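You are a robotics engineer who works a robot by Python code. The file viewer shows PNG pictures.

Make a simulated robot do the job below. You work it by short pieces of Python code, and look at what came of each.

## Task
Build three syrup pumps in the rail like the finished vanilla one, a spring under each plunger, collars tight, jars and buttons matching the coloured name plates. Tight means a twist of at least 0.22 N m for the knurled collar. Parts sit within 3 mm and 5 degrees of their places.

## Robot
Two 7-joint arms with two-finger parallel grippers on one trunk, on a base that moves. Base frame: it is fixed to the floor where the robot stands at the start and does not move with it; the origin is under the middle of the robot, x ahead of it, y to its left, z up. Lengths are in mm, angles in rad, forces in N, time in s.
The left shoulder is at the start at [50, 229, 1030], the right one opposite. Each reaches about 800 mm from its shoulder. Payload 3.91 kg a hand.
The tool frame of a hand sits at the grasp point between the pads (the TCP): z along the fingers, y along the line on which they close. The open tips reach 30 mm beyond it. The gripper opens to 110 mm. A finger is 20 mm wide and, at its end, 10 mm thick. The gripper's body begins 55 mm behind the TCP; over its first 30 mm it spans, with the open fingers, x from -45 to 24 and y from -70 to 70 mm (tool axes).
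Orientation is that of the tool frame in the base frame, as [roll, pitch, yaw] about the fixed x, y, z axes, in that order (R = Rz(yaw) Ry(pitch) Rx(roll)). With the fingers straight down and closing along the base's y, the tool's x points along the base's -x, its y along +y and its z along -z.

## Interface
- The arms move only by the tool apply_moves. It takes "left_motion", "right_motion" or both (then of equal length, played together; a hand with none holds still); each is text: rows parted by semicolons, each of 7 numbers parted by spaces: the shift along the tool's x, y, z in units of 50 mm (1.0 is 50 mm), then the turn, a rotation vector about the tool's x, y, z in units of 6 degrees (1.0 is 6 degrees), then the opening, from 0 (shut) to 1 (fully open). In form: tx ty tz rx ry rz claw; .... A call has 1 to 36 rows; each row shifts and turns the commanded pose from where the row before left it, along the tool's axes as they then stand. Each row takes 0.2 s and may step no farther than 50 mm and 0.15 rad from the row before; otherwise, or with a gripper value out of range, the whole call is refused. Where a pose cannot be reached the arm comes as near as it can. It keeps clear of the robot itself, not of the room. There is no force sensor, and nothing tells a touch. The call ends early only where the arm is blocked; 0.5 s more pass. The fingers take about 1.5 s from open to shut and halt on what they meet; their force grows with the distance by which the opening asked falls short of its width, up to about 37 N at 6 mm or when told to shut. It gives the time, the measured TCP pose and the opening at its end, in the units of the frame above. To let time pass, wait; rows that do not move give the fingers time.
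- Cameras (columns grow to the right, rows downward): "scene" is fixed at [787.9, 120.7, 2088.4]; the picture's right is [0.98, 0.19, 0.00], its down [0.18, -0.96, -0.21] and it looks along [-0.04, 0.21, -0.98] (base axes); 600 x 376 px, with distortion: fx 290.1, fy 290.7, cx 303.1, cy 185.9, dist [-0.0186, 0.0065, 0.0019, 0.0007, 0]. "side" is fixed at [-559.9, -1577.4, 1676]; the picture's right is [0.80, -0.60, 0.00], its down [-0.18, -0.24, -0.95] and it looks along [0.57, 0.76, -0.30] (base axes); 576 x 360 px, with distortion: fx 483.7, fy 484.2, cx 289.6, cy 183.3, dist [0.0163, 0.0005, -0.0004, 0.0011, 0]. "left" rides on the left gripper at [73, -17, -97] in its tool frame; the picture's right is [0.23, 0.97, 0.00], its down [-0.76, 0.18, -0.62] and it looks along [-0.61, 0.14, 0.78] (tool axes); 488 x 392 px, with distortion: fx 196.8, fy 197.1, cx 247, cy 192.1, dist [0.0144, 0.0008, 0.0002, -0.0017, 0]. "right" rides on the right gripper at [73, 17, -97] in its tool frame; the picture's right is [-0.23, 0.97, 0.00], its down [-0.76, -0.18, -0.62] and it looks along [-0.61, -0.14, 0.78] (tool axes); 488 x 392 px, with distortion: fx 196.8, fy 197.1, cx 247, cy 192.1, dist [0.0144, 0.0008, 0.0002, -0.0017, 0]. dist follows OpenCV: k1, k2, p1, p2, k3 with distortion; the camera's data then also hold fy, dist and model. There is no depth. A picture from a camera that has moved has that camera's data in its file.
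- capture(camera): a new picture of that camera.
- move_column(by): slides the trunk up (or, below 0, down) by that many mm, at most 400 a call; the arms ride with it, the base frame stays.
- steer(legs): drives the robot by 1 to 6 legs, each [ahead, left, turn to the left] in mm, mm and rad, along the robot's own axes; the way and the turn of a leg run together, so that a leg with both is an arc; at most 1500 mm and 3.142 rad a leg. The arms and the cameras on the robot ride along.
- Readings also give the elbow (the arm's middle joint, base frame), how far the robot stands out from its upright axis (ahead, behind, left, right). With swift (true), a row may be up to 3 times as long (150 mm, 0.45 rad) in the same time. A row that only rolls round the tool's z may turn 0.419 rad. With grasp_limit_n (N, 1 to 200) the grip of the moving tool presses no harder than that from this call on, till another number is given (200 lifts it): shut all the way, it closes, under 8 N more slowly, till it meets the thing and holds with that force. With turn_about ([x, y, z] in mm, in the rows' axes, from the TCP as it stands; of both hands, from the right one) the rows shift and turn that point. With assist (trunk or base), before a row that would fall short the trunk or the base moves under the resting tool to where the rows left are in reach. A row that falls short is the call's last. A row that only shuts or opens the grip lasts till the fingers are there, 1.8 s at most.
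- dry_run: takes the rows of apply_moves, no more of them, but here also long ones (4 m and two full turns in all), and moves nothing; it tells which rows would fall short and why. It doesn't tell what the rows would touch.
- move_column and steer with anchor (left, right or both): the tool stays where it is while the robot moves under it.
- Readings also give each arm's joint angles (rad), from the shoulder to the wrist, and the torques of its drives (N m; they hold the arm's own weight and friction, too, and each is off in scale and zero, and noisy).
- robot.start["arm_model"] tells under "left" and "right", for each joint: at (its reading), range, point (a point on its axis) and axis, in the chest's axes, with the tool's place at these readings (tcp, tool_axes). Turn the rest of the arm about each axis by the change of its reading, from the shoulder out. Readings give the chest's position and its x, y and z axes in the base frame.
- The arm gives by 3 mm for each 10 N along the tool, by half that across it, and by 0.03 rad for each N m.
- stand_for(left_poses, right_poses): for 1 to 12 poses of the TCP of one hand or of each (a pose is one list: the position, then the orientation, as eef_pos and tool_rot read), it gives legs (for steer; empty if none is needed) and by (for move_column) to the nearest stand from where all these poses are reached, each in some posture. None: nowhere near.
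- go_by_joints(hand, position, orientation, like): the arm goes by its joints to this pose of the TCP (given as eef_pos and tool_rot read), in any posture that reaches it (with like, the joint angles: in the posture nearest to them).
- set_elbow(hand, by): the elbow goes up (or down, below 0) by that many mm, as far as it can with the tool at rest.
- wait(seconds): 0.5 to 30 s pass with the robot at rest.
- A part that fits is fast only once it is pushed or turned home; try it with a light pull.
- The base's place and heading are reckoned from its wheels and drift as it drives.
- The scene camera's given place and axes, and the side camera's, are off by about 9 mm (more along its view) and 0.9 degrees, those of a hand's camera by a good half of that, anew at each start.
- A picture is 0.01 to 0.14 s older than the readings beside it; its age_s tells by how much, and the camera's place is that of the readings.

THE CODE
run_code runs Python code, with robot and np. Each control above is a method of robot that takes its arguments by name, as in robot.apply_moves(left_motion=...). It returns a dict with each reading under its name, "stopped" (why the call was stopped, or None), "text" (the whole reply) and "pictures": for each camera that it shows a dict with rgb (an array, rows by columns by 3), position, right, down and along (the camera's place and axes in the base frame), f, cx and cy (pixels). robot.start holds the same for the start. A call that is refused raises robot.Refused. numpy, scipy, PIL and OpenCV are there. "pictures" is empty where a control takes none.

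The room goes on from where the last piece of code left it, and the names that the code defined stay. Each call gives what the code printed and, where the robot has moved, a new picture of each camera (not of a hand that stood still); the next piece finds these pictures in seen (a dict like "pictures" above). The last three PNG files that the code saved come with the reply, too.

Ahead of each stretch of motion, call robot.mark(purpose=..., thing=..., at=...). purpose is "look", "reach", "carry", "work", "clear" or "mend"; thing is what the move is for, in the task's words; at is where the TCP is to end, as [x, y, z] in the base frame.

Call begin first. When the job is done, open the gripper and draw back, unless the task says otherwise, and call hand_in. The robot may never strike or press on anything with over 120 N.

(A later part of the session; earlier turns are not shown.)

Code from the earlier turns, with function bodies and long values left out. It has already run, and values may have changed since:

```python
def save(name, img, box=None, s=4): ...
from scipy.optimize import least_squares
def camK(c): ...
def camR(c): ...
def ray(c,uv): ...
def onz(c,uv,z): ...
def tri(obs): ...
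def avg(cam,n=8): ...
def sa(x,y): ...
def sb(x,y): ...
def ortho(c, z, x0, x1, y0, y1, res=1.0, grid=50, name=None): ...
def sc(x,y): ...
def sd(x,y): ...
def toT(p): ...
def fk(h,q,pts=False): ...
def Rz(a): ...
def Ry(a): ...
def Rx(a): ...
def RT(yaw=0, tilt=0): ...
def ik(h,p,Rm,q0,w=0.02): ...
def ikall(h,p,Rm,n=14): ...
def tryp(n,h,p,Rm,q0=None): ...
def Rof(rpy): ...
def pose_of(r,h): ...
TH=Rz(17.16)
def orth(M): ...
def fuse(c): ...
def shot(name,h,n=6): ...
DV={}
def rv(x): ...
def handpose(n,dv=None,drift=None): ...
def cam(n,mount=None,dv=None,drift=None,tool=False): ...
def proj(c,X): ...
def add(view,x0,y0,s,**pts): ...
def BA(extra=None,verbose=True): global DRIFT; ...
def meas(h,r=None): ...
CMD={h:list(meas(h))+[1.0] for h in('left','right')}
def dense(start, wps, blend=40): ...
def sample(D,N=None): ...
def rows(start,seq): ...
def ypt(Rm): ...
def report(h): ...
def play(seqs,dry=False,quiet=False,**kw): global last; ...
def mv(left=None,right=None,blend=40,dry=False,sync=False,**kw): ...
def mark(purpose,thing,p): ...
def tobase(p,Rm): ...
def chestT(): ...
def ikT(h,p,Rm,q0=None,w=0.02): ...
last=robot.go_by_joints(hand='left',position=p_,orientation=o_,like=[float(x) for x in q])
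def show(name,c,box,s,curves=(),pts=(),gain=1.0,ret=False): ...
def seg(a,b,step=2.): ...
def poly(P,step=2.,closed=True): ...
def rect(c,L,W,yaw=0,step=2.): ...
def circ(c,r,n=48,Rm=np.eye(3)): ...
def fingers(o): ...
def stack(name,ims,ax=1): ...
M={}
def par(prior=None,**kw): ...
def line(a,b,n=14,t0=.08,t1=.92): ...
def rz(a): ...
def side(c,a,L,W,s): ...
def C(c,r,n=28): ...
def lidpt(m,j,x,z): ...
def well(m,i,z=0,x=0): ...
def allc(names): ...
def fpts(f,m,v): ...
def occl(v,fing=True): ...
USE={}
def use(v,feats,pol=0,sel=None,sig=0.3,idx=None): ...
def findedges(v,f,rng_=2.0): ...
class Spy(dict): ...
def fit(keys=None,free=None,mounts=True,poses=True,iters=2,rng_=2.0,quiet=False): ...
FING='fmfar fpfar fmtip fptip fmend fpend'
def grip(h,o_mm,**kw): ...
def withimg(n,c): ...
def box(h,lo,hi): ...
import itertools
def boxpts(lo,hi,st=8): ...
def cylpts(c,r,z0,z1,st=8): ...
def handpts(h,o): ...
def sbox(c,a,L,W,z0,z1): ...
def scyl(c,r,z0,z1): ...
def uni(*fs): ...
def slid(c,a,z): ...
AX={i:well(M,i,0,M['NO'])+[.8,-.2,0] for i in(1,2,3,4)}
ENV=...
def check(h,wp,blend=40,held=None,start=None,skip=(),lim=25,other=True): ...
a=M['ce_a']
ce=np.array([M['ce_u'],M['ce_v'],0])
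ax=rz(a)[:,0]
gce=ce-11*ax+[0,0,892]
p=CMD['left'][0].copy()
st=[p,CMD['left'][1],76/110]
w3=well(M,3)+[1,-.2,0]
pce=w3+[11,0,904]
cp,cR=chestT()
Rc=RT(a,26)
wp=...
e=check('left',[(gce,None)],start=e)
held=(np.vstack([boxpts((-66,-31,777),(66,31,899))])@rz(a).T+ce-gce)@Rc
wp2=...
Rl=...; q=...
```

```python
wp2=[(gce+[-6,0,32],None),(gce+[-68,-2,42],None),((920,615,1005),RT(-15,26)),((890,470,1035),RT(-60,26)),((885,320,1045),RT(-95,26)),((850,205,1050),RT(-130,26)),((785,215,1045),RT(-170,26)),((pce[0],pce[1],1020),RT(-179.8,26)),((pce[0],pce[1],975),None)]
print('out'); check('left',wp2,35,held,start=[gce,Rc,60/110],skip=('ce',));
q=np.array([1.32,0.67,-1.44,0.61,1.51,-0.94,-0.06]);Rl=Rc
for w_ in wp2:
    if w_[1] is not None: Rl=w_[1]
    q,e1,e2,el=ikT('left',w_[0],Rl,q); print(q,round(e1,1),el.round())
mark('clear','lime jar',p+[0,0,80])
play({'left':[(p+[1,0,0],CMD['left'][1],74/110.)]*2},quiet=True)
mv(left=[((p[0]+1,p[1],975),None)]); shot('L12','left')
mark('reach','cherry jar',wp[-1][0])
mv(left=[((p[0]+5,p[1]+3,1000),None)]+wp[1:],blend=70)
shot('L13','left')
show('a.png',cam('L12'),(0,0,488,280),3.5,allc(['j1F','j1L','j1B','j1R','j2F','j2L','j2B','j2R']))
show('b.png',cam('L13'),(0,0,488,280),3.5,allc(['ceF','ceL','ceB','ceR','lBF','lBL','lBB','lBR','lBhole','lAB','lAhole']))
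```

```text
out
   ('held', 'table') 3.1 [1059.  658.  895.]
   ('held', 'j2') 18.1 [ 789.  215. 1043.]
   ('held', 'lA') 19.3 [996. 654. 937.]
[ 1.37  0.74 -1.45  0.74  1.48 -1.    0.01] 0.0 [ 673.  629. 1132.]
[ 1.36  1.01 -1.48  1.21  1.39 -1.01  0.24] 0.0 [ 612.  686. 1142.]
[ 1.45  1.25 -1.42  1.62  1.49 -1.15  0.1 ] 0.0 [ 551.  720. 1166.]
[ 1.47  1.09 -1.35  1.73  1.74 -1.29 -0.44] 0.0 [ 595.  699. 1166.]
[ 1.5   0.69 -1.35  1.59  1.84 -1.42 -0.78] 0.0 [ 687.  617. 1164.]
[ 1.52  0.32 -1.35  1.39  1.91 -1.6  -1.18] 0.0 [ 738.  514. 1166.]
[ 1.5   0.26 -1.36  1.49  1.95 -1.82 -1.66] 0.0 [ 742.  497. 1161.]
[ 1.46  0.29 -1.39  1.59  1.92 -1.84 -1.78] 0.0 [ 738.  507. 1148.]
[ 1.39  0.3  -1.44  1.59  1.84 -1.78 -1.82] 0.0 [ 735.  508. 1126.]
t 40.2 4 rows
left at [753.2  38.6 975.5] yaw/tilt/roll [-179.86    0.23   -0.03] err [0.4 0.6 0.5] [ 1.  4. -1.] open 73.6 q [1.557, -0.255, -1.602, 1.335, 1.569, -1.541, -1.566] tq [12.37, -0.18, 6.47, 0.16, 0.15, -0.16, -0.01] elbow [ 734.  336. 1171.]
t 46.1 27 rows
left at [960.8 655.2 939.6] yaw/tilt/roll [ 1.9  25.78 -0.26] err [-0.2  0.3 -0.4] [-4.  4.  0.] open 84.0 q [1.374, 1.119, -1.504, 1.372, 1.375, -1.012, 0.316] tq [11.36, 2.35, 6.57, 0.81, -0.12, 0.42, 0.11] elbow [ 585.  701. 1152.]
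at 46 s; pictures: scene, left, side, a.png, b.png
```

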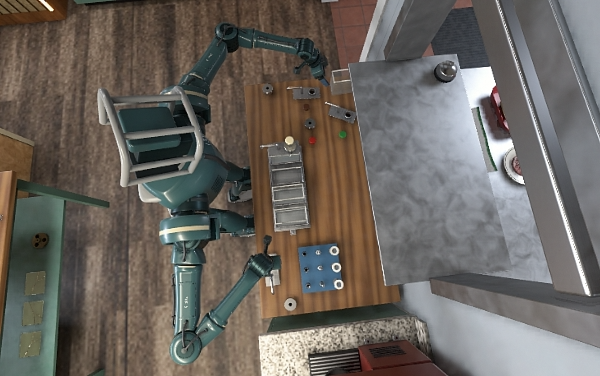

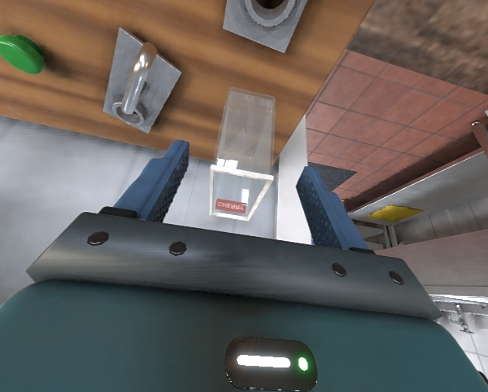

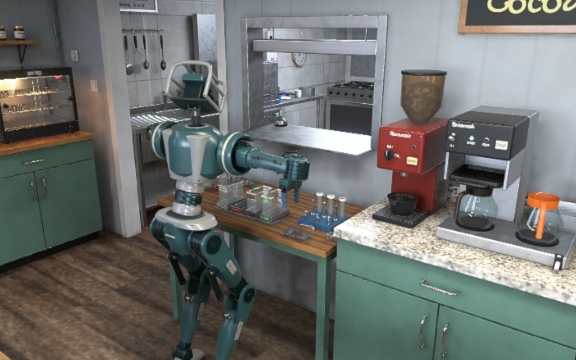

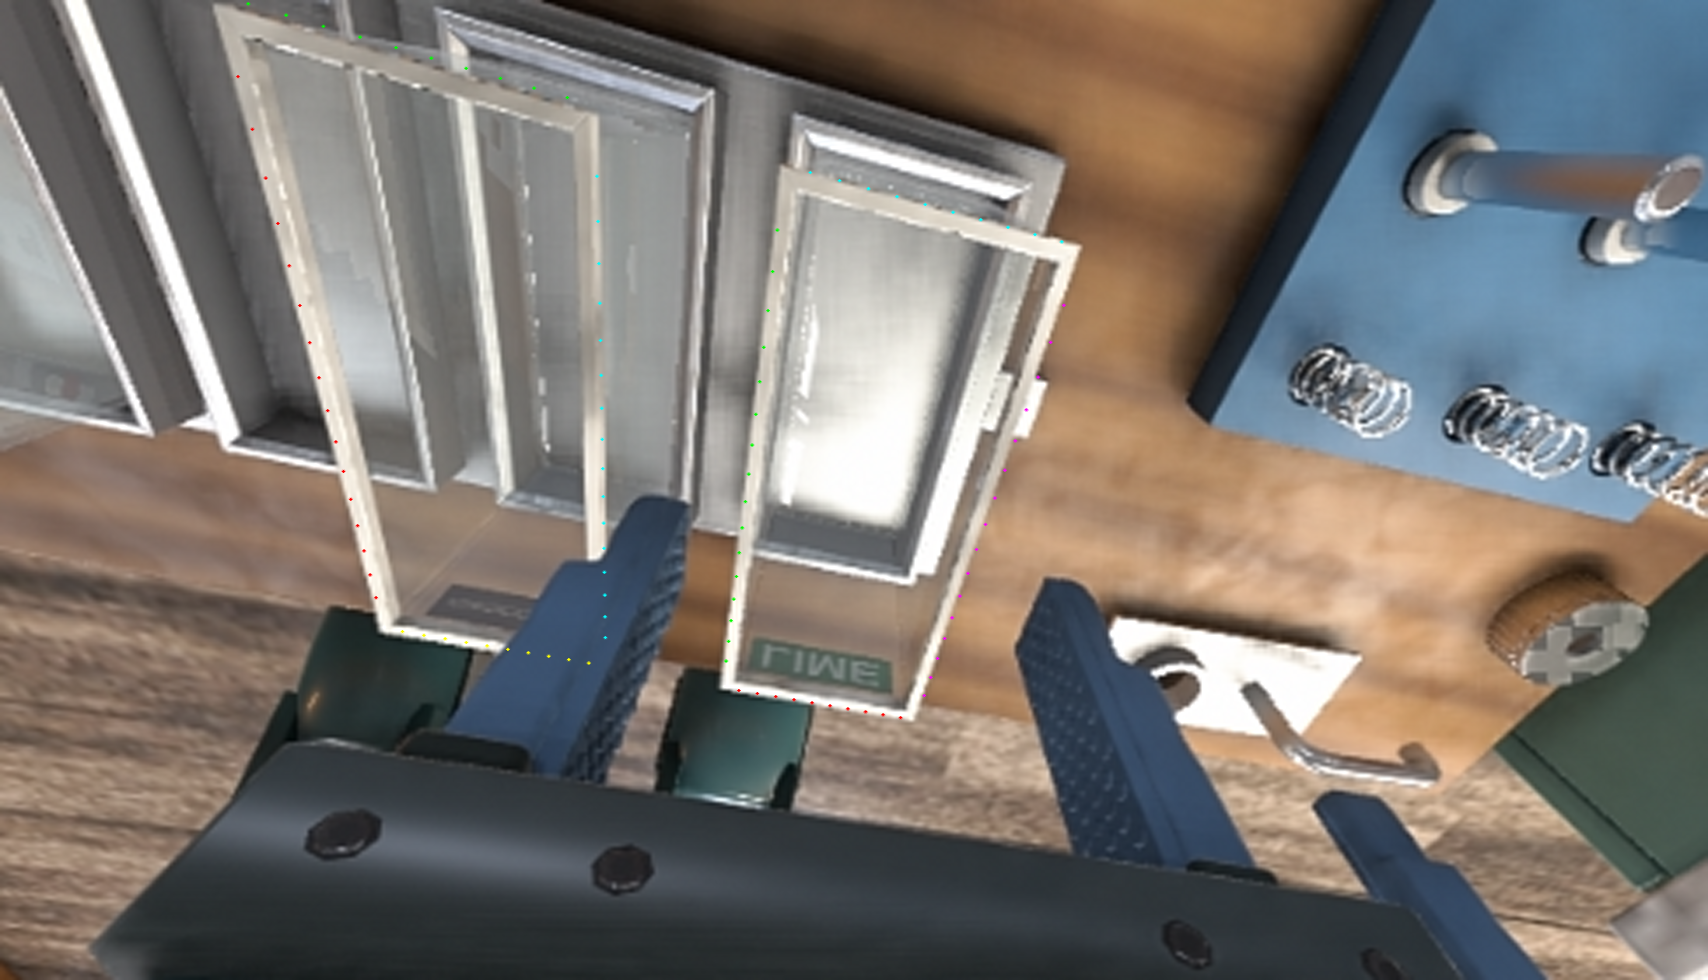

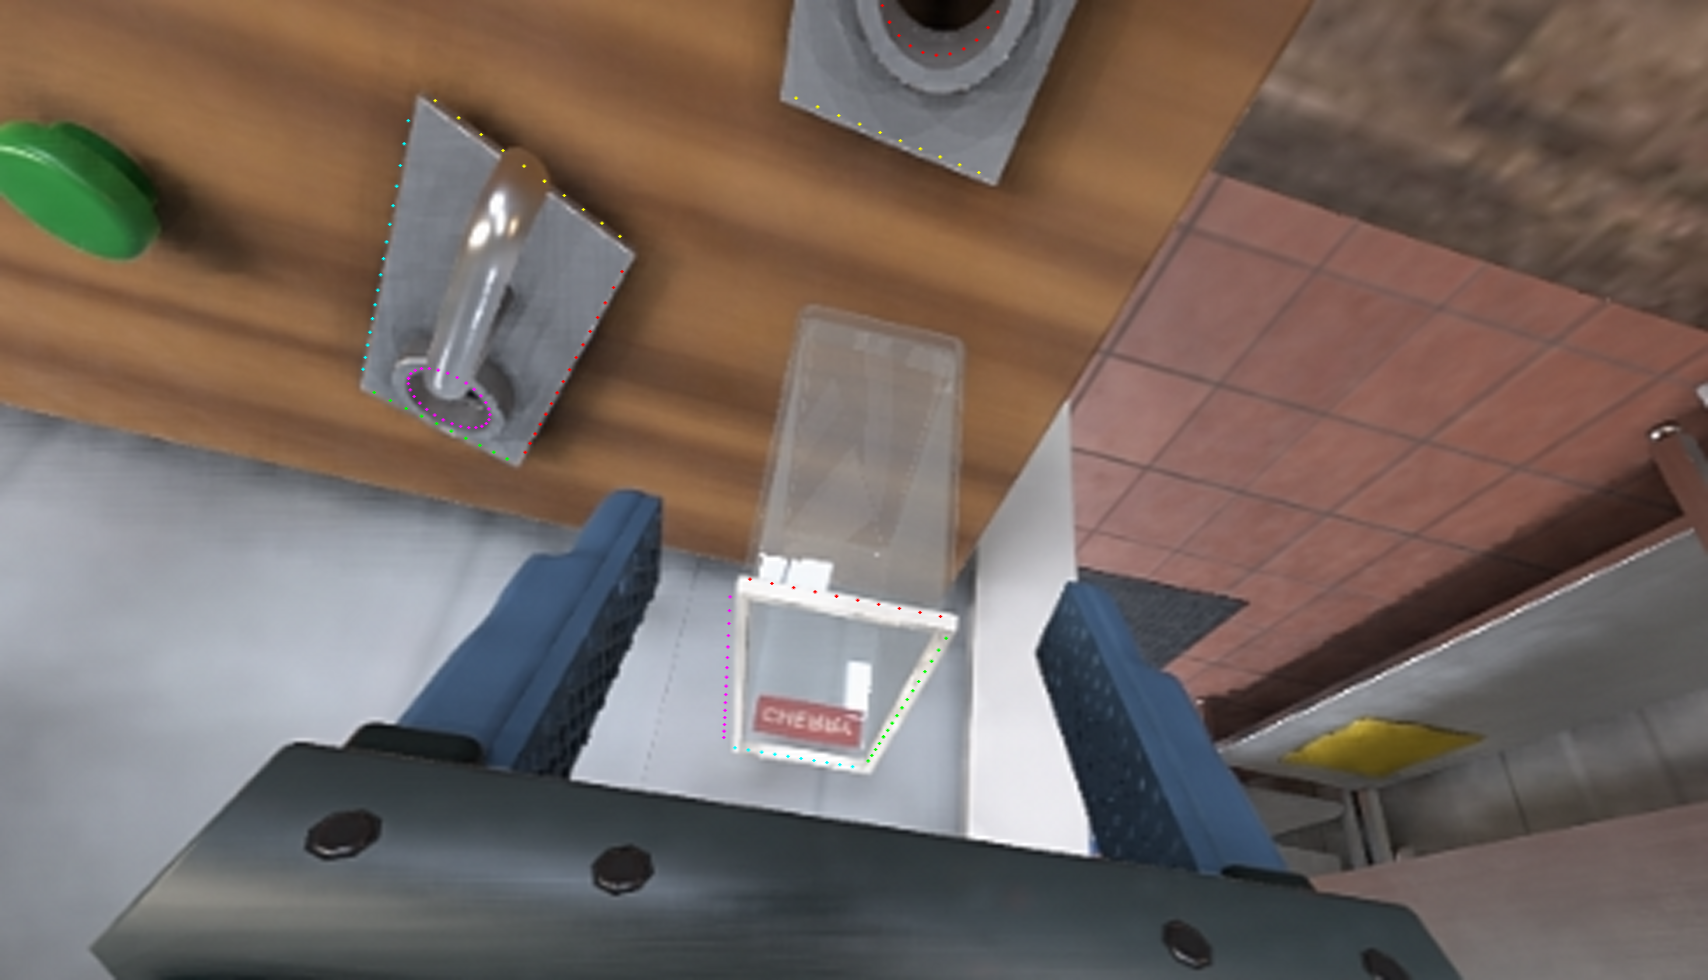

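```python
use('L12','j1F j1L j1B j1R j2L j2B',0,sig=.4); use('L12','lRL lRF',1,sig=.4); use('L12',FING,sig=.5)
use('L13','ceL ceB ceR',1); use('L13','lBB lBR lBL lAB',0,sig=.5); use('L13','green',0,'far',.4); use('L13','lAneck',0,'far',.4); use('L13',FING,sig=.5)
fit([k for k in USE if k[0]=='L13'],free=['ce_u','ce_v','ce_a','lA_u','lA_v','lB_u','lB_v','lB_a','green_u','green_v'],mounts=False,poses=False,rng_=3)
fit(quiet=True)
a=M['ce_a']; Rc=RT(a,26); ce=np.array([M['ce_u'],M['ce_v'],0]); ax=rz(a)[:,0]; gce=ce-11*ax+[0,0,891]
mark('reach','cherry jar',gce)
mv(left=[(gce,Rc,80,28)])
shot('L14','left')
show('b.png',cam('L14'),(0,0,488,280),3.5,allc(['ceF','ceL','ceB','ceR','lBF','lBL','lBB','lBR','lBhole']))
```

```text
ce_a=2.97(0.2) ce_u=1076.87(0.8) ce_v=661.28(0.1) green_u=1035.71(0.3) green_v=410.61(0.5) lA_u=887.19(0.2) lA_v=649.37(0.3) lB_a=-26.73(0.3) lB_u=1052.55(0.6) lB_v=518.60(0.4)
L13:ceL 16 0.05/0.05 | L13:ceB 6 -0.04/0.07 | L13:ceR 16 0.03/0.10 | L13:lBB 10 0.01/0.07 | L13:lBR 16 -0.09/0.06 | L13:lBL 16 -0.12/0.10 | L13:lAB 3 -1.37/0.02 | L13:green 9 -0.05/0.06 | L13:lAneck 11 0.21/0.18 | L13:fmfar 14 -0.22/0.17 | L13:fpfar 14 -0.05/0.05 | L13:fmtip 6 0.10/0.07 | L13:fptip 6 0.02/0.05 | L13:fmend 3 -0.04/0.11 | L13:fpend 3 0.07/0.09
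BR=16.42(0.2) BZ=800.90(0.7) CR=25.12(0.1) CZ=803.84(0.7) Ch=5.92(0.1) JL=131.23(0.2) JW=60.91(0.1) JZ=899.39(0.5) JZW=911.49(0.5) LL=132.80(0.2) LW=60.30(0.2) LZ=790.57(0.6) NO=28.17(0.2) NRi=13.64(0.1) NRo=18.90(0.4) NZ=804.69(0.8) VBZ=1003.81(0.6) VCZ=943.52(0.6) VZ=915.70(0.7) WL=142.74(0.5) WP=96.14(0.1) WW=74.17(0.4) WZ=817.59(0.7) W_a=0.19(0.1) W_u=752.08(0.3) W_v=37.49(0.4) YR=18.10(0.2) YZ=902.46(0.8) Yi=9.36(0.2) brown_u=876.80(0.6) brown_v=569.35(0.6) ce_a=2.83(0.2) ce_u=1071.27(0.6) ce_v=660.12(0.4) ch_a=-1.15(0.1) ch_u=763.88(0.2) ch_v=458.25(0.2) colL_u=696.43(0.3) colL_v=686.59(0.5) colM_u=885.28(0.4) colM_v=480.30(0.3) colR_u=713.02(0.4) colR_v=-321.74(0.8) cy1_u=914.18(0.6) cy1_v=-121.95(0.7) cy2_u=914.55(0.6) cy2_v=-187.07(0.8) cy3_u=915.22(0.6) cy3_v=-251.93(0.9) fgap=0.85(0.1) ftip=29.94(0.3) fw=9.78(0.1) green_u=1034.53(0.7) green_v=409.68(0.6) j1_a=0.30(0.2) j1_u=752.62(0.3) j1_v=37.93(0.3) j2_a=0.19(0.1) j2_u=752.52(0.2) j2_v=133.46(0.2) lA_a=-3.34(0.3) lA_u=886.67(0.4) lA_v=648.71(0.4) lB_a=-26.67(0.3) lB_u=1049.83(0.5) lB_v=518.95(0.4) lR_a=92.26(0.1) lR_u=644.83(0.3) lR_v=-174.52(0.4) li_a=21.75(0.1) li_u=684.52(0.3) li_v=574.30(0.2) red_u=887.48(0.6) red_v=394.30(0.4)
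mount {'left': array([ 0.7 ,  1.01, -2.25,  2.2 ,  9.46,  8.6 ]), 'right': array([ 0.56, -0.09, -2.81, -0.5 ,  0.61,  2.13])} [0.22 0.14 0.4  0.67 0.99 0.75 0.26 0.18 0.41 0.96 1.16 0.95]
L2:w2B 7 -0.53/0.52 | L1:ceL 7 -0.41/0.12 | L1:ceR 12 -0.47/0.21 | L1:lBneck 8 -0.41/0.28 | R1:chR 8 -1.03/0.08 | R1:ceR 15 -0.79/0.22 | R1:ceB 10 -0.71/0.09 | S:chF 10 -0.40/0.09 | S:chR 16 -0.57/0.09 | S:liR 16 -0.63/0.03 | L5:w1B 8 0.62/0.11 | L13:ceB 8 -0.43/0.10
t 47.6 6 rows
left at [1060.6  660.4  890.2] yaw/tilt/roll [ 2.87 26.13  0.03] err [ 0.3  0.8 -0.8] [ 1. -2.  1.] open 80.8 q [1.323, 0.665, -1.463, 0.599, 1.52, -0.93, -0.047] tq [15.46, 2.54, 3.64, 0.84, 0.01, 0.42, 0.08] elbow [ 685.  608. 1117.]
at 48 s; pictures: scene, left, side, b.png
```

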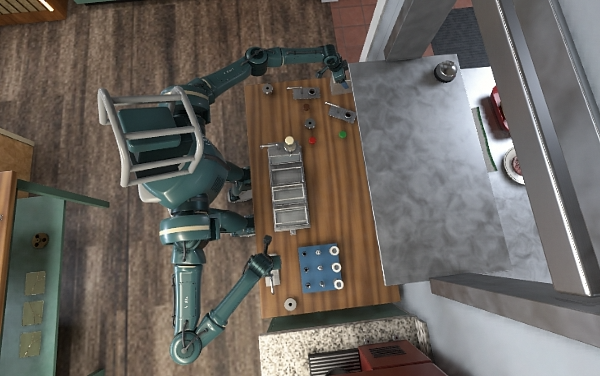

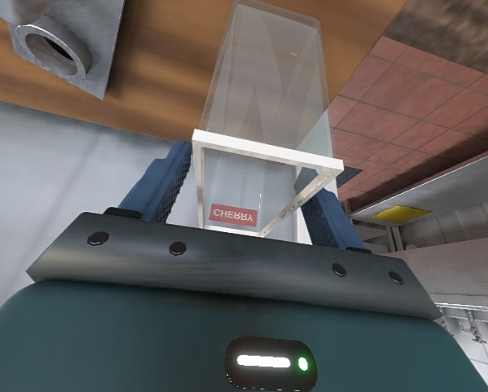

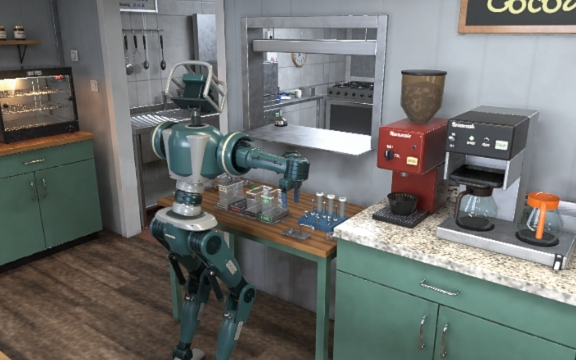

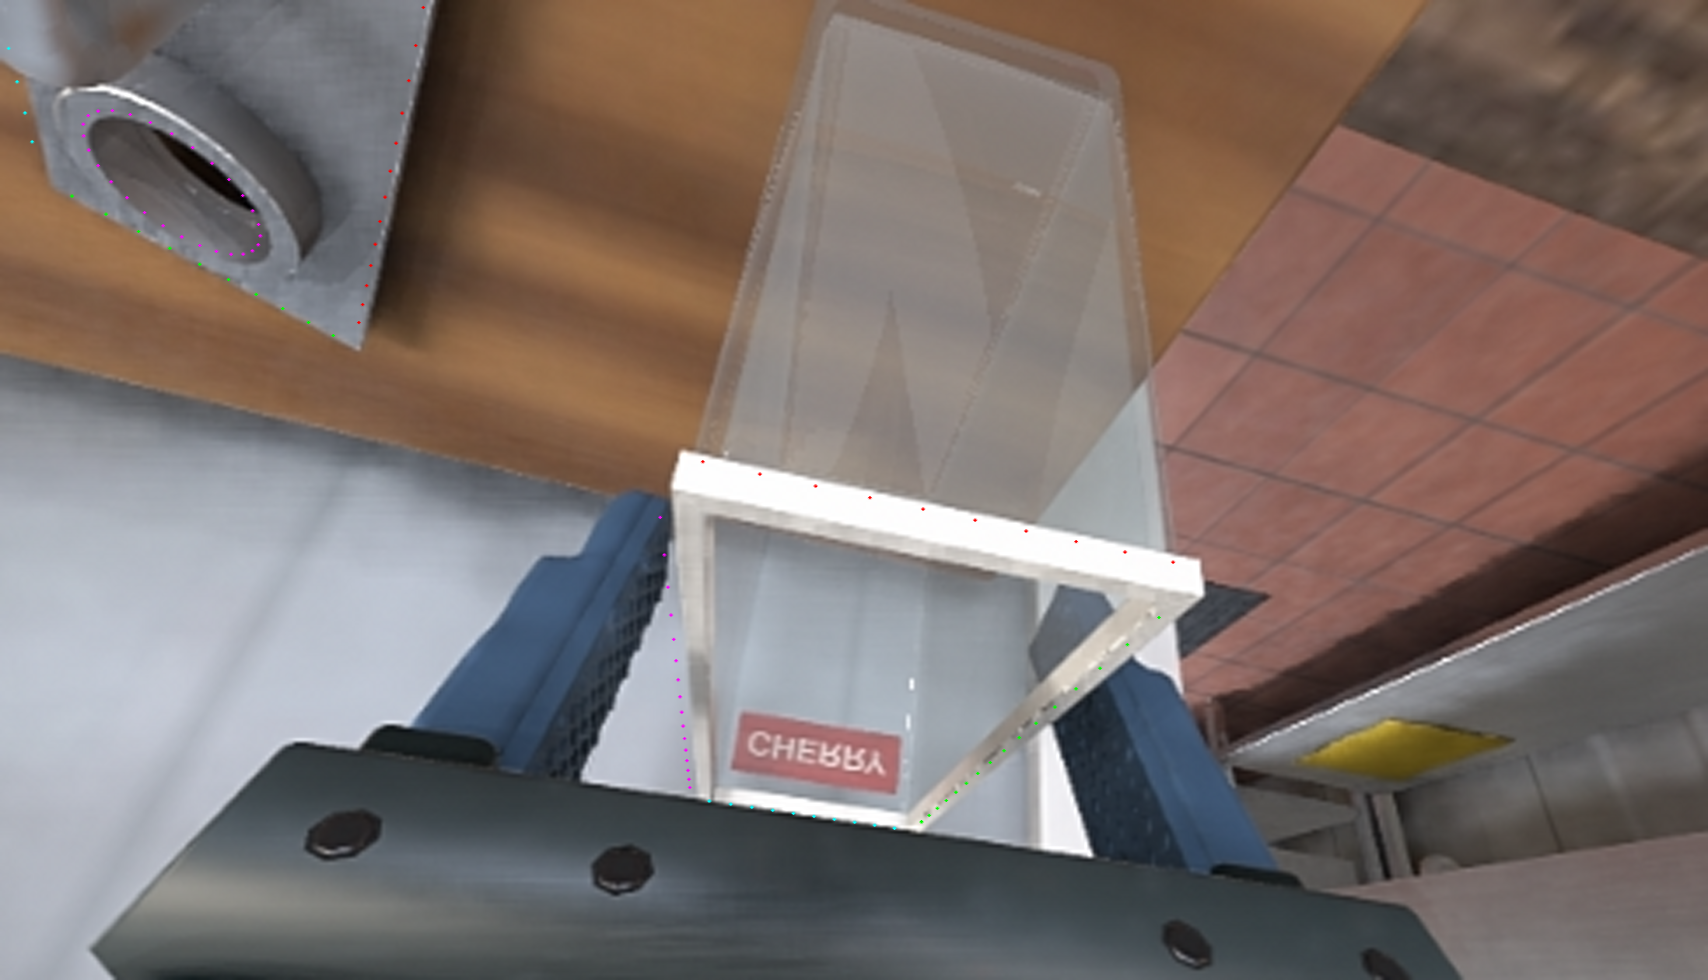

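```python
grip('left',0,grasp_limit_n=30)
shot('L15','left')
w3=well(M,3)+[.8,0,0]; pce=w3+[12,0,902]
wp2=[(gce+[-6,0,33],None,None,25),(gce+[-68,-2,44],None),((920,615,1005),RT(-15,26)),((890,470,1035),RT(-60,26)),((885,320,1047),RT(-95,26)),((850,205,1054),RT(-130,26)),((785,217,1050),RT(-170,26)),((pce[0],pce[1],1020),RT(-179.8,26)),((pce[0],pce[1],975),None)]
r=mv(left=wp2,blend=35,dry=True)
if 'every row' in r['text']:
    mark('carry','cherry jar',wp2[-1][0])
    mv(left=wp2,blend=35)
    shot('L16','left')
    stack('a.png',[show(0,cam('L15'),(160,0,380,260),4,ret=1),show(0,cam('L16'),(160,0,380,260),4,allc(['w3F','w3L','w3B','w3R','j2L','j2B']),ret=1)])
```

```text
t 48.6 1 rows
left at [1059.2  661.   890.6] yaw/tilt/roll [ 2.87 26.24  0.09] err [-1.1  1.4 -0.4] [ 2. -4.  1.] open 59.4 q [1.323, 0.667, -1.463, 0.6, 1.518, -0.929, -0.047] tq [15.22, 2.25, 4.07, 0.95, 0.08, 0.4, 0.11] elbow [ 682.  613. 1115.]
30 rows: every row is in reach
t 55.1 30 rows
left at [764.4 230.  974.9] yaw/tilt/roll [-179.68   26.01   -0.03] err [ 0.1  0.2 -0.1] [1. 0. 2.] open 59.3 q [1.417, 0.305, -1.478, 1.587, 1.864, -1.751, -1.833] tq [13.43, -0.11, 6.59, 1.52, 0.56, -0.13, 0.08] elbow [ 737.  510. 1133.]
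at 55 s; pictures: scene, left, side, a.png
```

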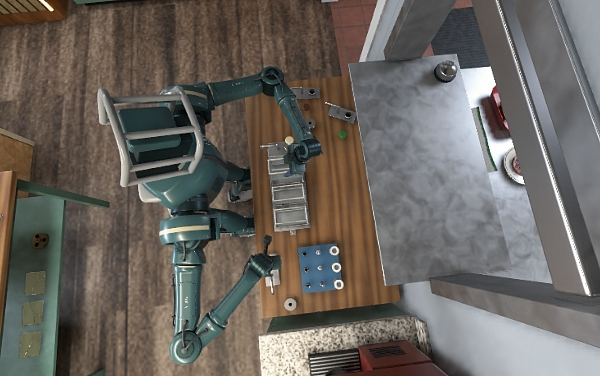

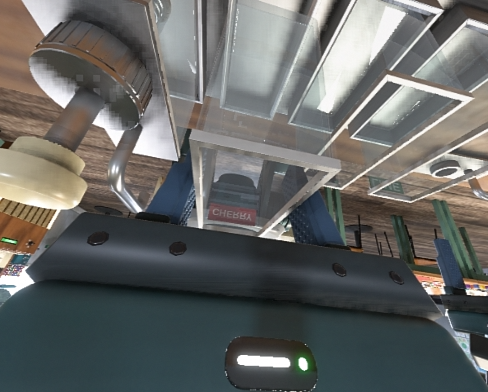

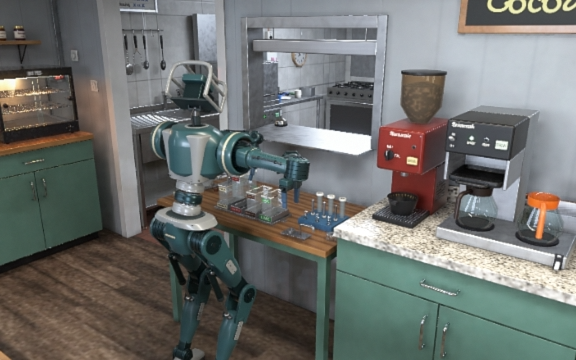

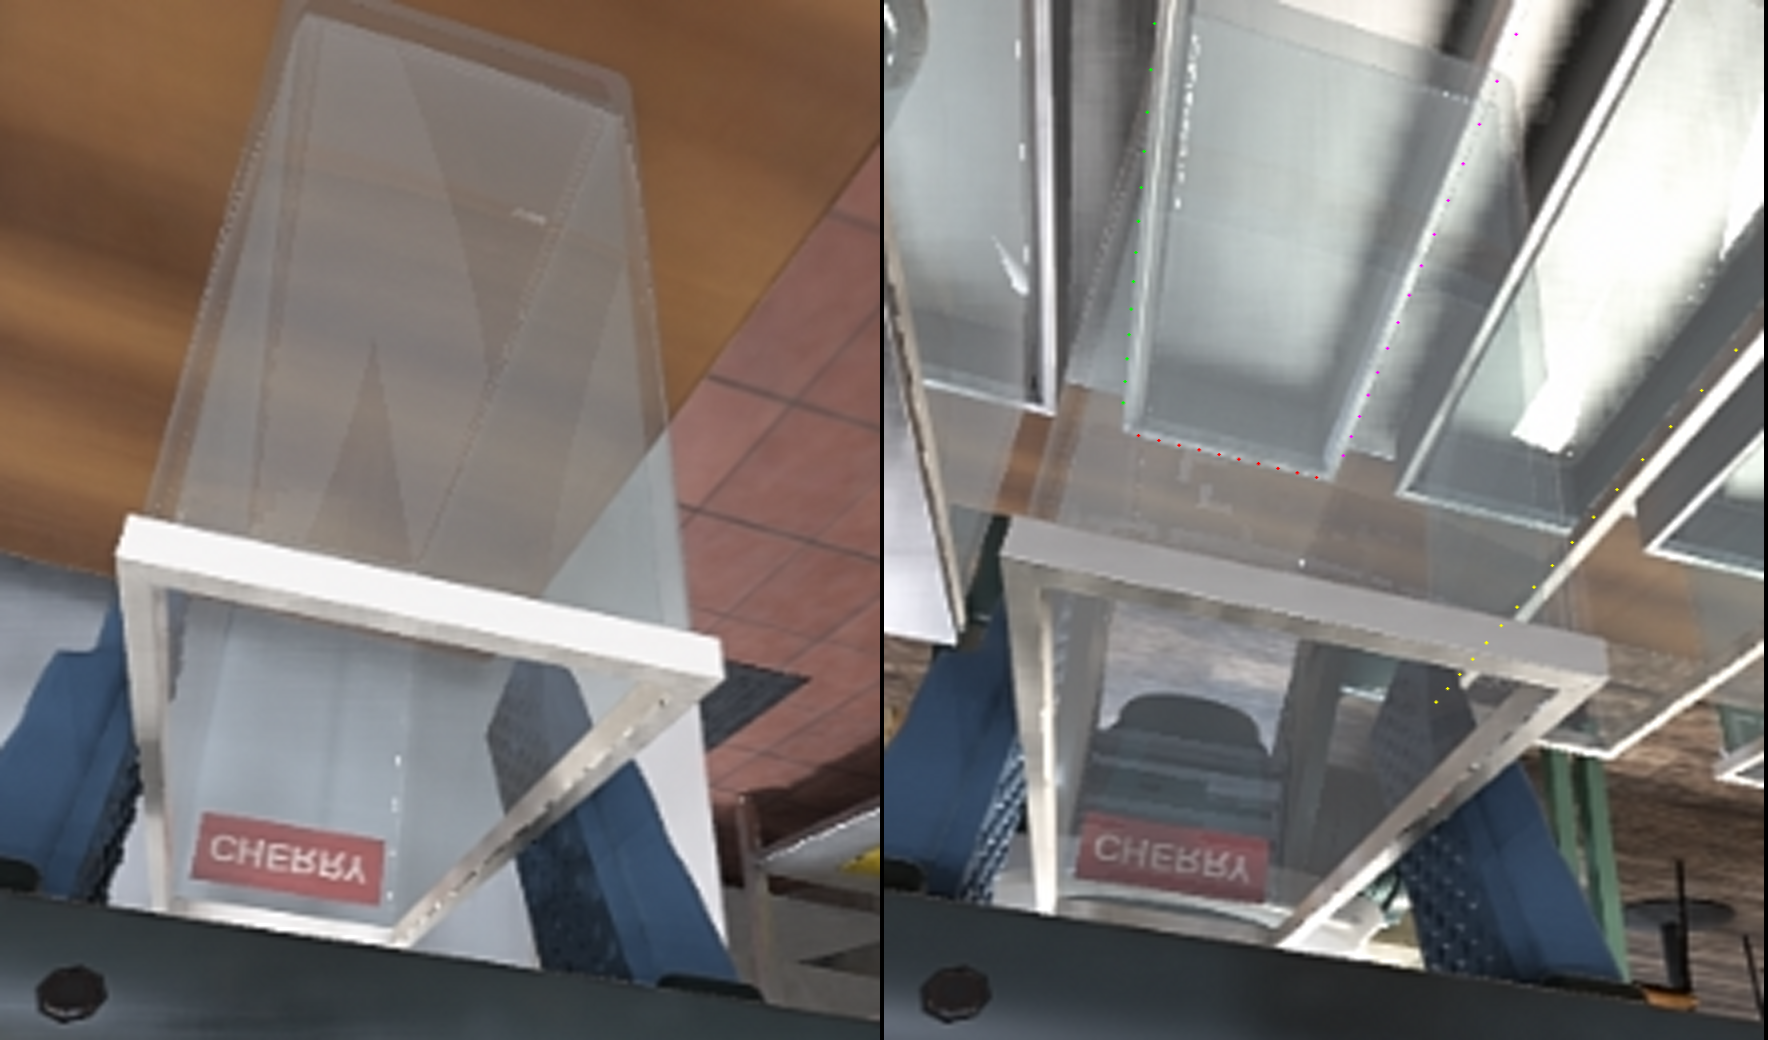

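```python
def px(x0,y0,s,*pts): return (np.array(pts,float)+.5)/s-.5+[x0,y0]
c=cam('L15'); uv=px(160,0,4,(117,556),(724,678),(405,946))
def f(x):
    X=np.array([x[0],x[1],x[2]])+np.array([[-1,-1,0],[-1,1,0],[1,1,0]])*[M['JL']/2,M['JW']/2,0]@rz(x[3]).T
    return (proj(c,X)-uv).ravel()
s=least_squares(f,[1071,660,899,2.8]); print(s.x,s.fun)
hp,hR=handpose('L15'); print(hp); jin=hR.T@(s.x[:3]-hp)
use('L16','j2L',1,sig=.4,idx=list(range(6,16))); use('L16','j2R j2F j1L j1F j1R',1,sig=.5); use('L16','vcol',0,'far',.5); use('L16','vlR vlF',0,sig=.5)
fit([k for k in USE if k[0]=='L16'],free=[],mounts=False,rng_=3)
hp,hR=handpose('L16'); print(hp,DV['L16'],'jar',hp+hR@jin, 'target',2*np.array([M['j2_u'],M['j2_v']])-[M['j1_u'],M['j1_v']],well(M,3))
show('a.png',cam('L16'),(0,0,488,280),3.5,allc(['j2L','j2R','j2F','j1L','j1F','j1R','vcol','vlR','vlF','vbtn']))
```

```text
[1075.33  662.42  899.38    3.45] [ 0.31 -0.12 -0.28 -0.49 -0.14  1.52]
[1059.44  660.89  890.79]

L16:j2L 10 0.42/0.08 | L16:j2R 16 0.01/0.07 | L16:j2F 3 -0.32/0.06 | L16:j1L 14 -0.01/0.10 | L16:j1F 10 -0.03/0.08 | L16:j1R 7 0.03/0.08 | L16:vcol 13 0.43/0.51 | L16:vlR 12 0.35/0.10 | L16:vlF 6 0.36/0.08
[764.13 230.6  975.25] [-0.13  0.45 -0.72  1.1   0.19  0.58] jar [748.15 229.78 983.79] target [752.43 228.99] [751.46 229.77   0.  ]
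at 55 s; pictures: a.png
```

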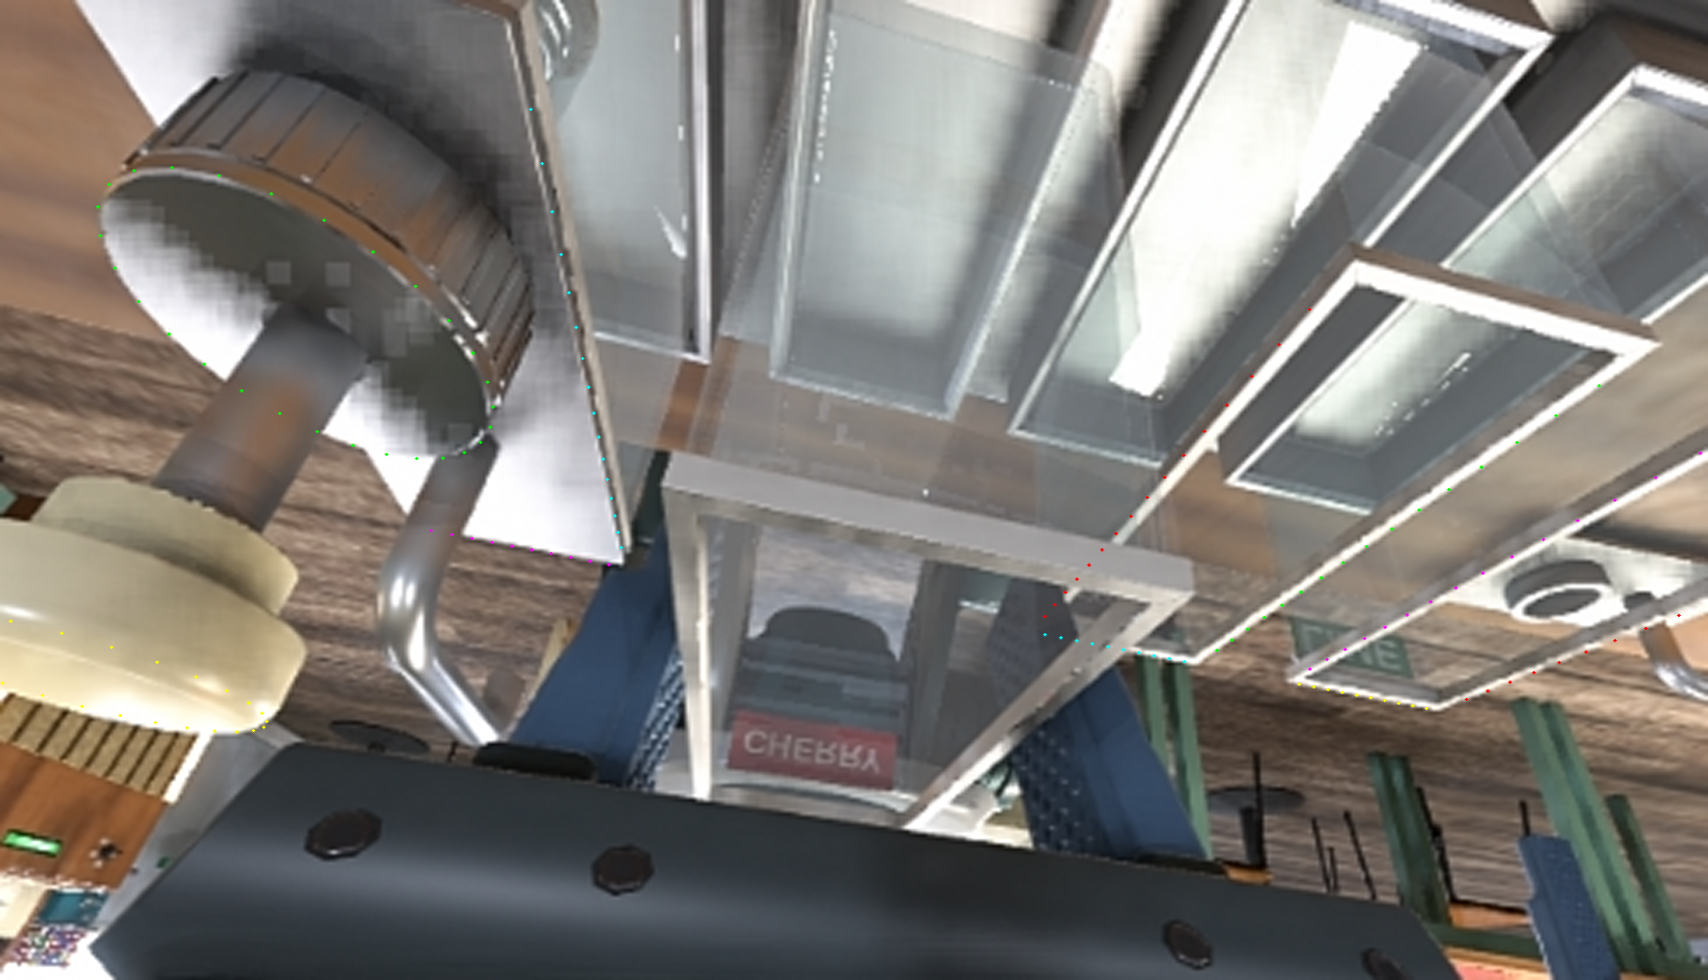

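```python
t=CMD['left'][0]+[4.0,-.2,0]; t[2]=902.5
mark('carry','cherry jar',t)
mv(left=[((t[0],t[1],945),None,None,25),(t,None,None,14)])
shot('L17','left')
show('a.png',cam('L17'),(0,0,488,280),3.5,allc(['j3L','j3R','j3F','j3B','j2L','j2R','j2F']))
```

```text
t 56.6 6 rows
left at [767.9 231.  902.8] yaw/tilt/roll [-179.74   26.13    0.02] err [-0.3  1.4  0.3] [-0.  2.  1.] open 59.3 q [1.314, 0.286, -1.562, 1.515, 1.758, -1.653, -1.918] tq [13.73, -0.03, 6.44, 1.47, 0.38, -0.12, 0.07] elbow [ 729.  503. 1101.]
at 57 s; pictures: scene, left, side, a.png
```

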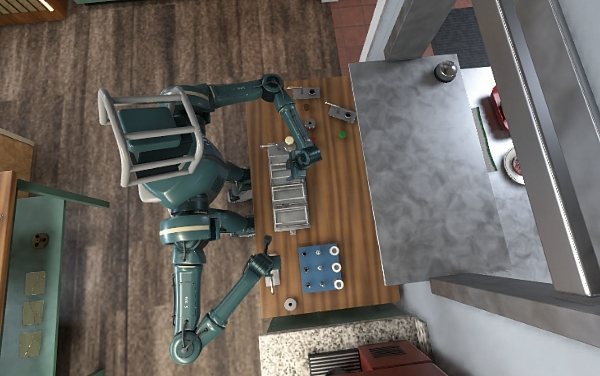

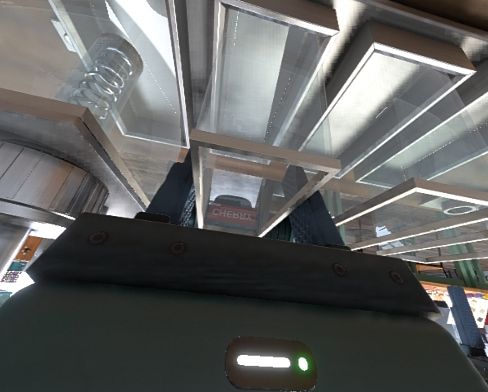

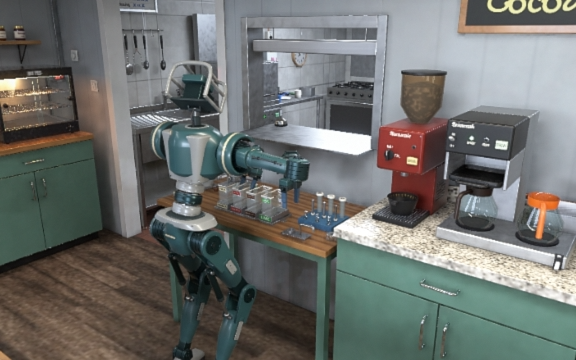

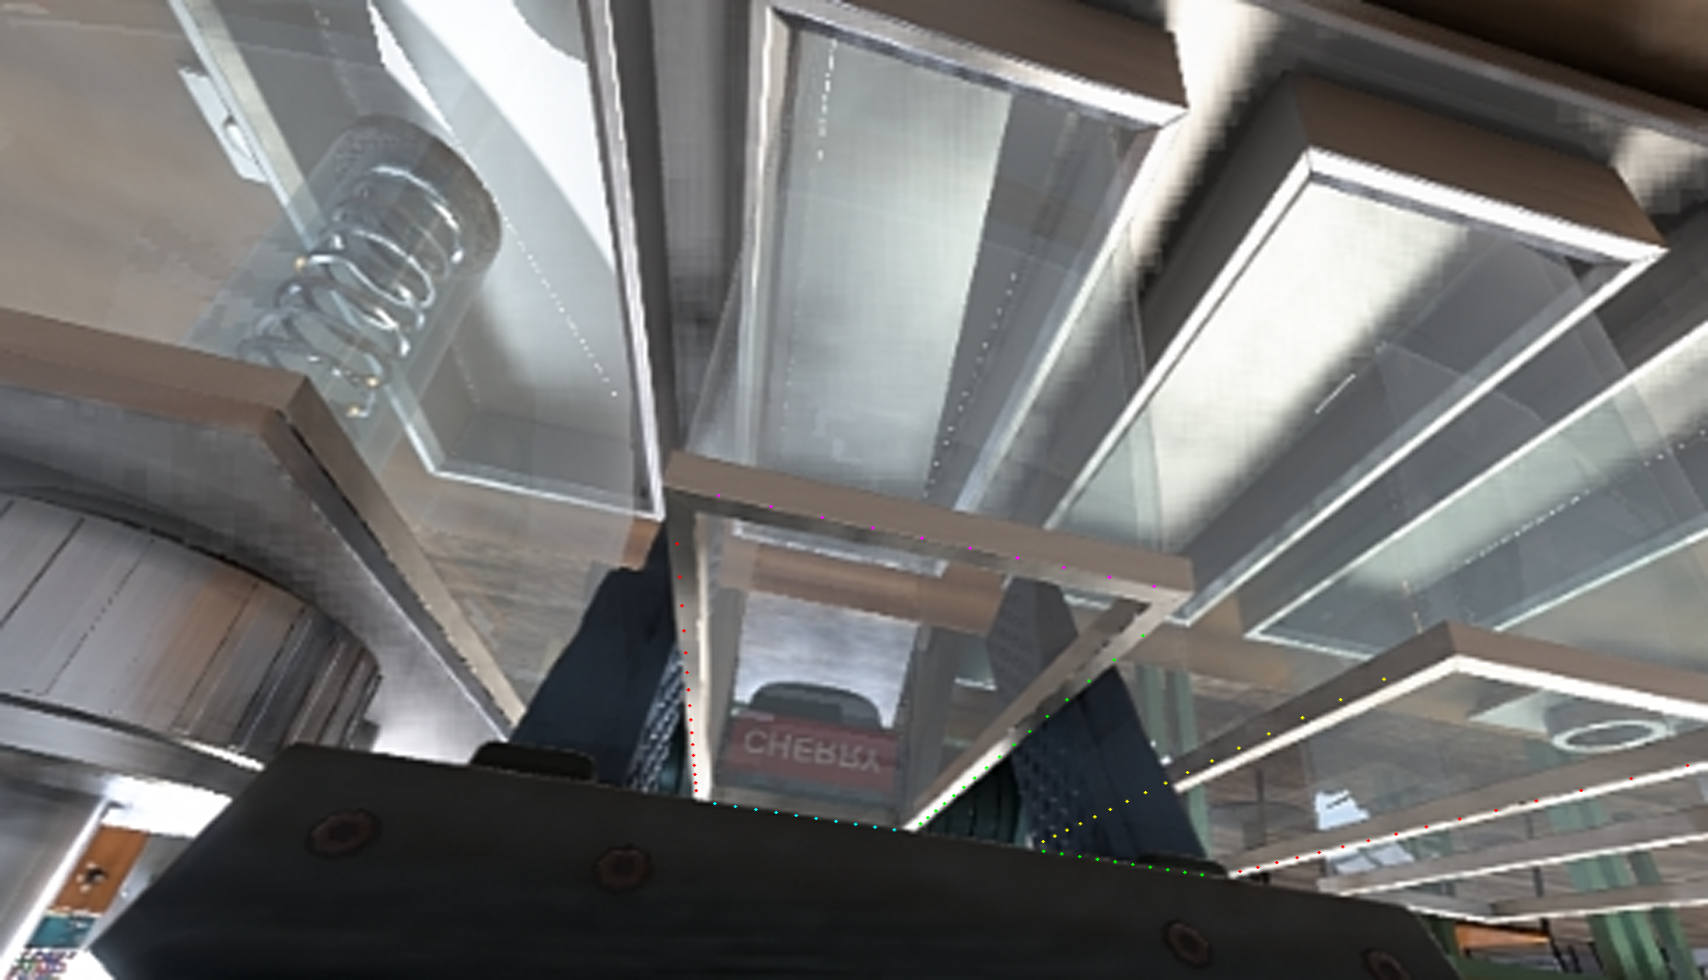

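```python
for k in[('R1','ceF'),('S','ceF'),('L1','ceF'),('R1','chR'),('R1','ceR'),('L1','ceR'),('L13','lAB')]: USE.pop(k,None)
ENV.pop('ce'); ENV['j3']=sbox(well(M,3),.2,132,61,789,911)
def spout(c,a,z,xr=-22,h=60,xe=-100,hn=38):
    Q=rz(a); c=np.array([c[0],c[1],z])
    return poly([c+Q@[xr,0,0],c+Q@[xr,0,h],c+Q@[xe,0,h],c+Q@[xe,0,hn]],4,False)
sp=[spout((M[j+'_u'],M[j+'_v']),M[j+'_a'],M['LZ']) for j in('lR','lA','lB')]+[spout(well(M,4)+[.5,0,0],M['W_a'],M['VZ'])]
stack('a.png',[show(0,cam('L12'),(310,165,430,235),8,sp,ret=1),show(0,cam('R3'),(205,70,305,220),6,sp,ret=1)])
stack('b.png',[show(0,cam('L16'),(80,100,190,220),7,sp,ret=1),show(0,cam('L13'),(95,20,190,140),7,sp,ret=1)])
```

```text
at 57 s; pictures: a.png, b.png
```

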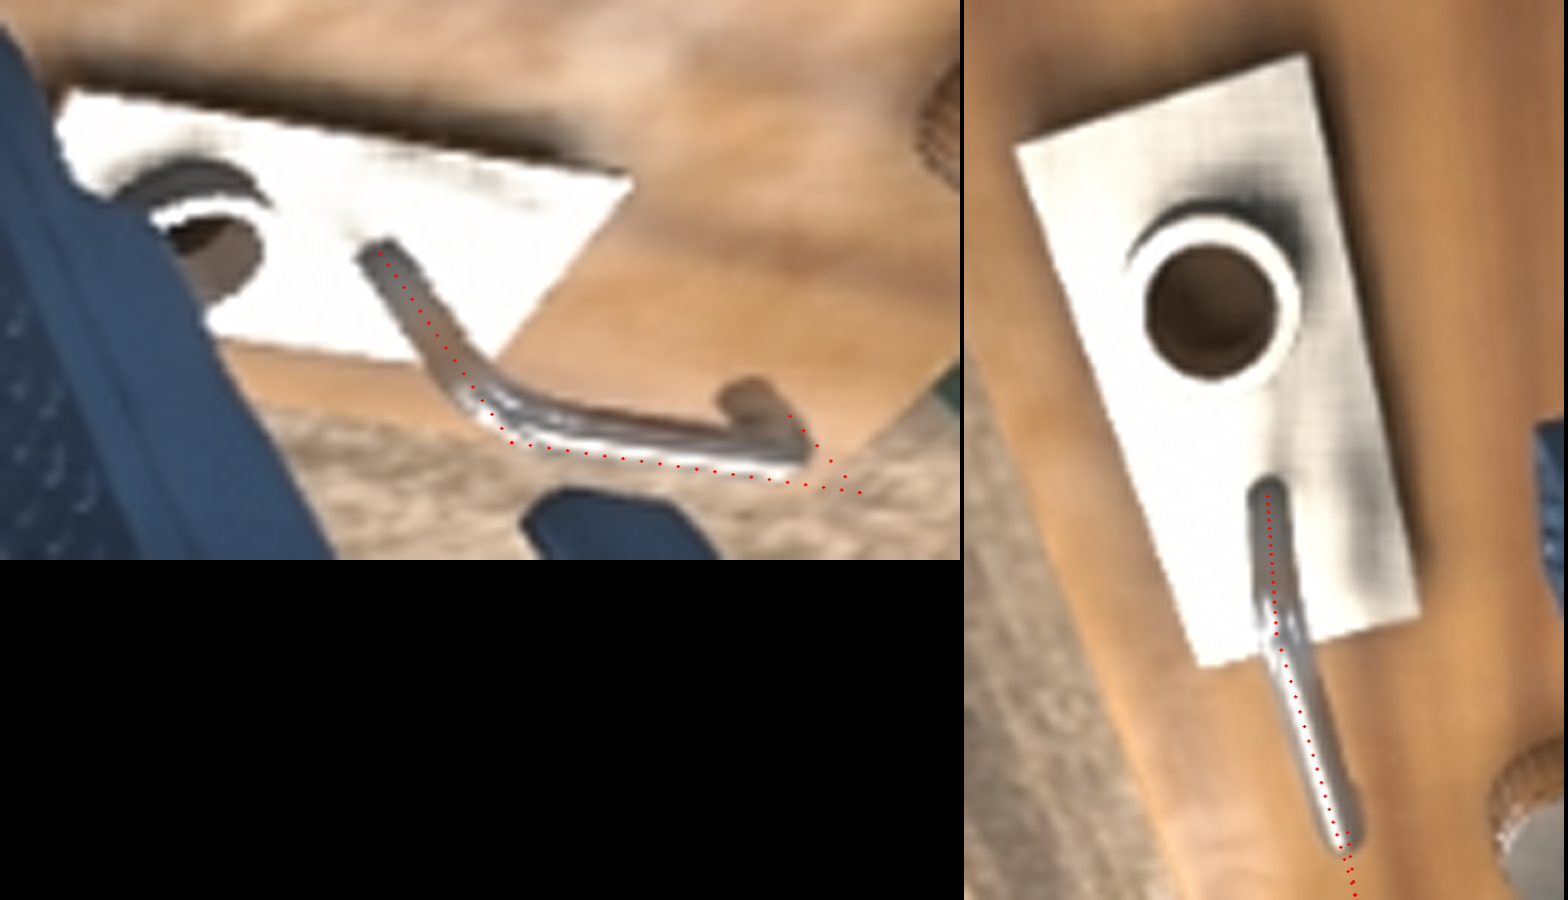

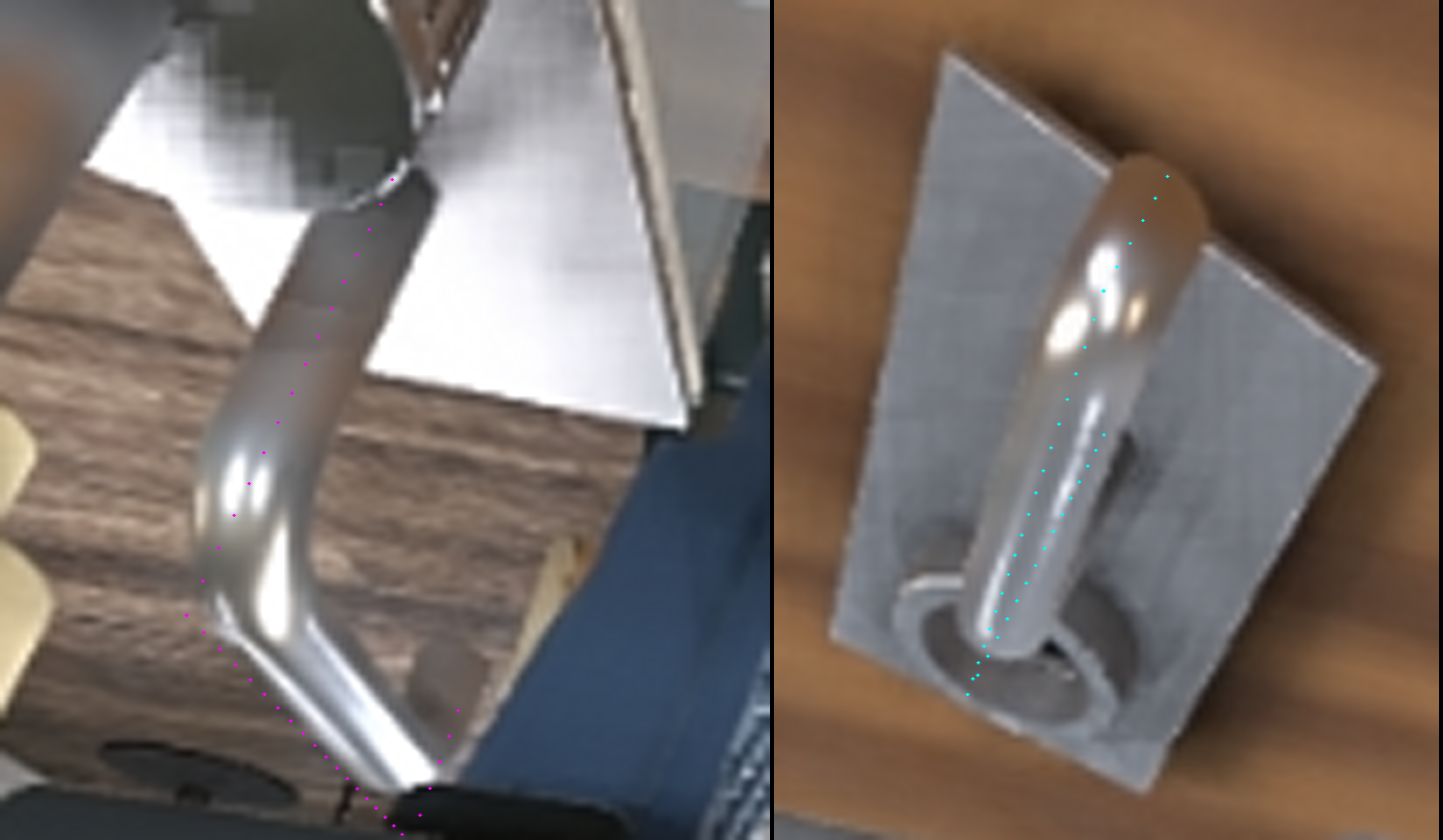

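```python
p=CMD['left'][0].copy()
gR=lidpt(M,'lR',-25,M['LZ']+42); RR_=RT(M['lR_a']-180)
gB=lidpt(M,'lB',-25,M['LZ']+40); RB=RT(M['lB_a'],20); zB=RB[:,2]
wl=[((p[0]+22,p[1],990),None),((815,270,1075),RT(-140,18),60),((870,450,1060),RT(-75,15),44),((945,560,960),RT(-33,20),40),(gB-zB*85+[-20,10,0],RB)]
wr=[(gR+[0,0,60],RR_,36),(gR,None,None,25)]
check('left',wl,60,start=[p,CMD['left'][1],74/110]); check('right',wr,30,other=False)
mv(left=wl,right=wr,blend=50,dry=True)
```

```text
('fing', 'j3') 6.2 [777. 230. 938.]
   ('fing', 'j2') 9.5 [773. 230. 922.]
   ('fing', 'van') 9.8 [769. 230. 905.]
   ('body', 'van') 18.6 [769. 230. 905.]
   ('fing', 'lR') 12.4 [ 646. -195.  887.]
25 rows: every row is in reach
at 57 s; pictures: scene, side
```

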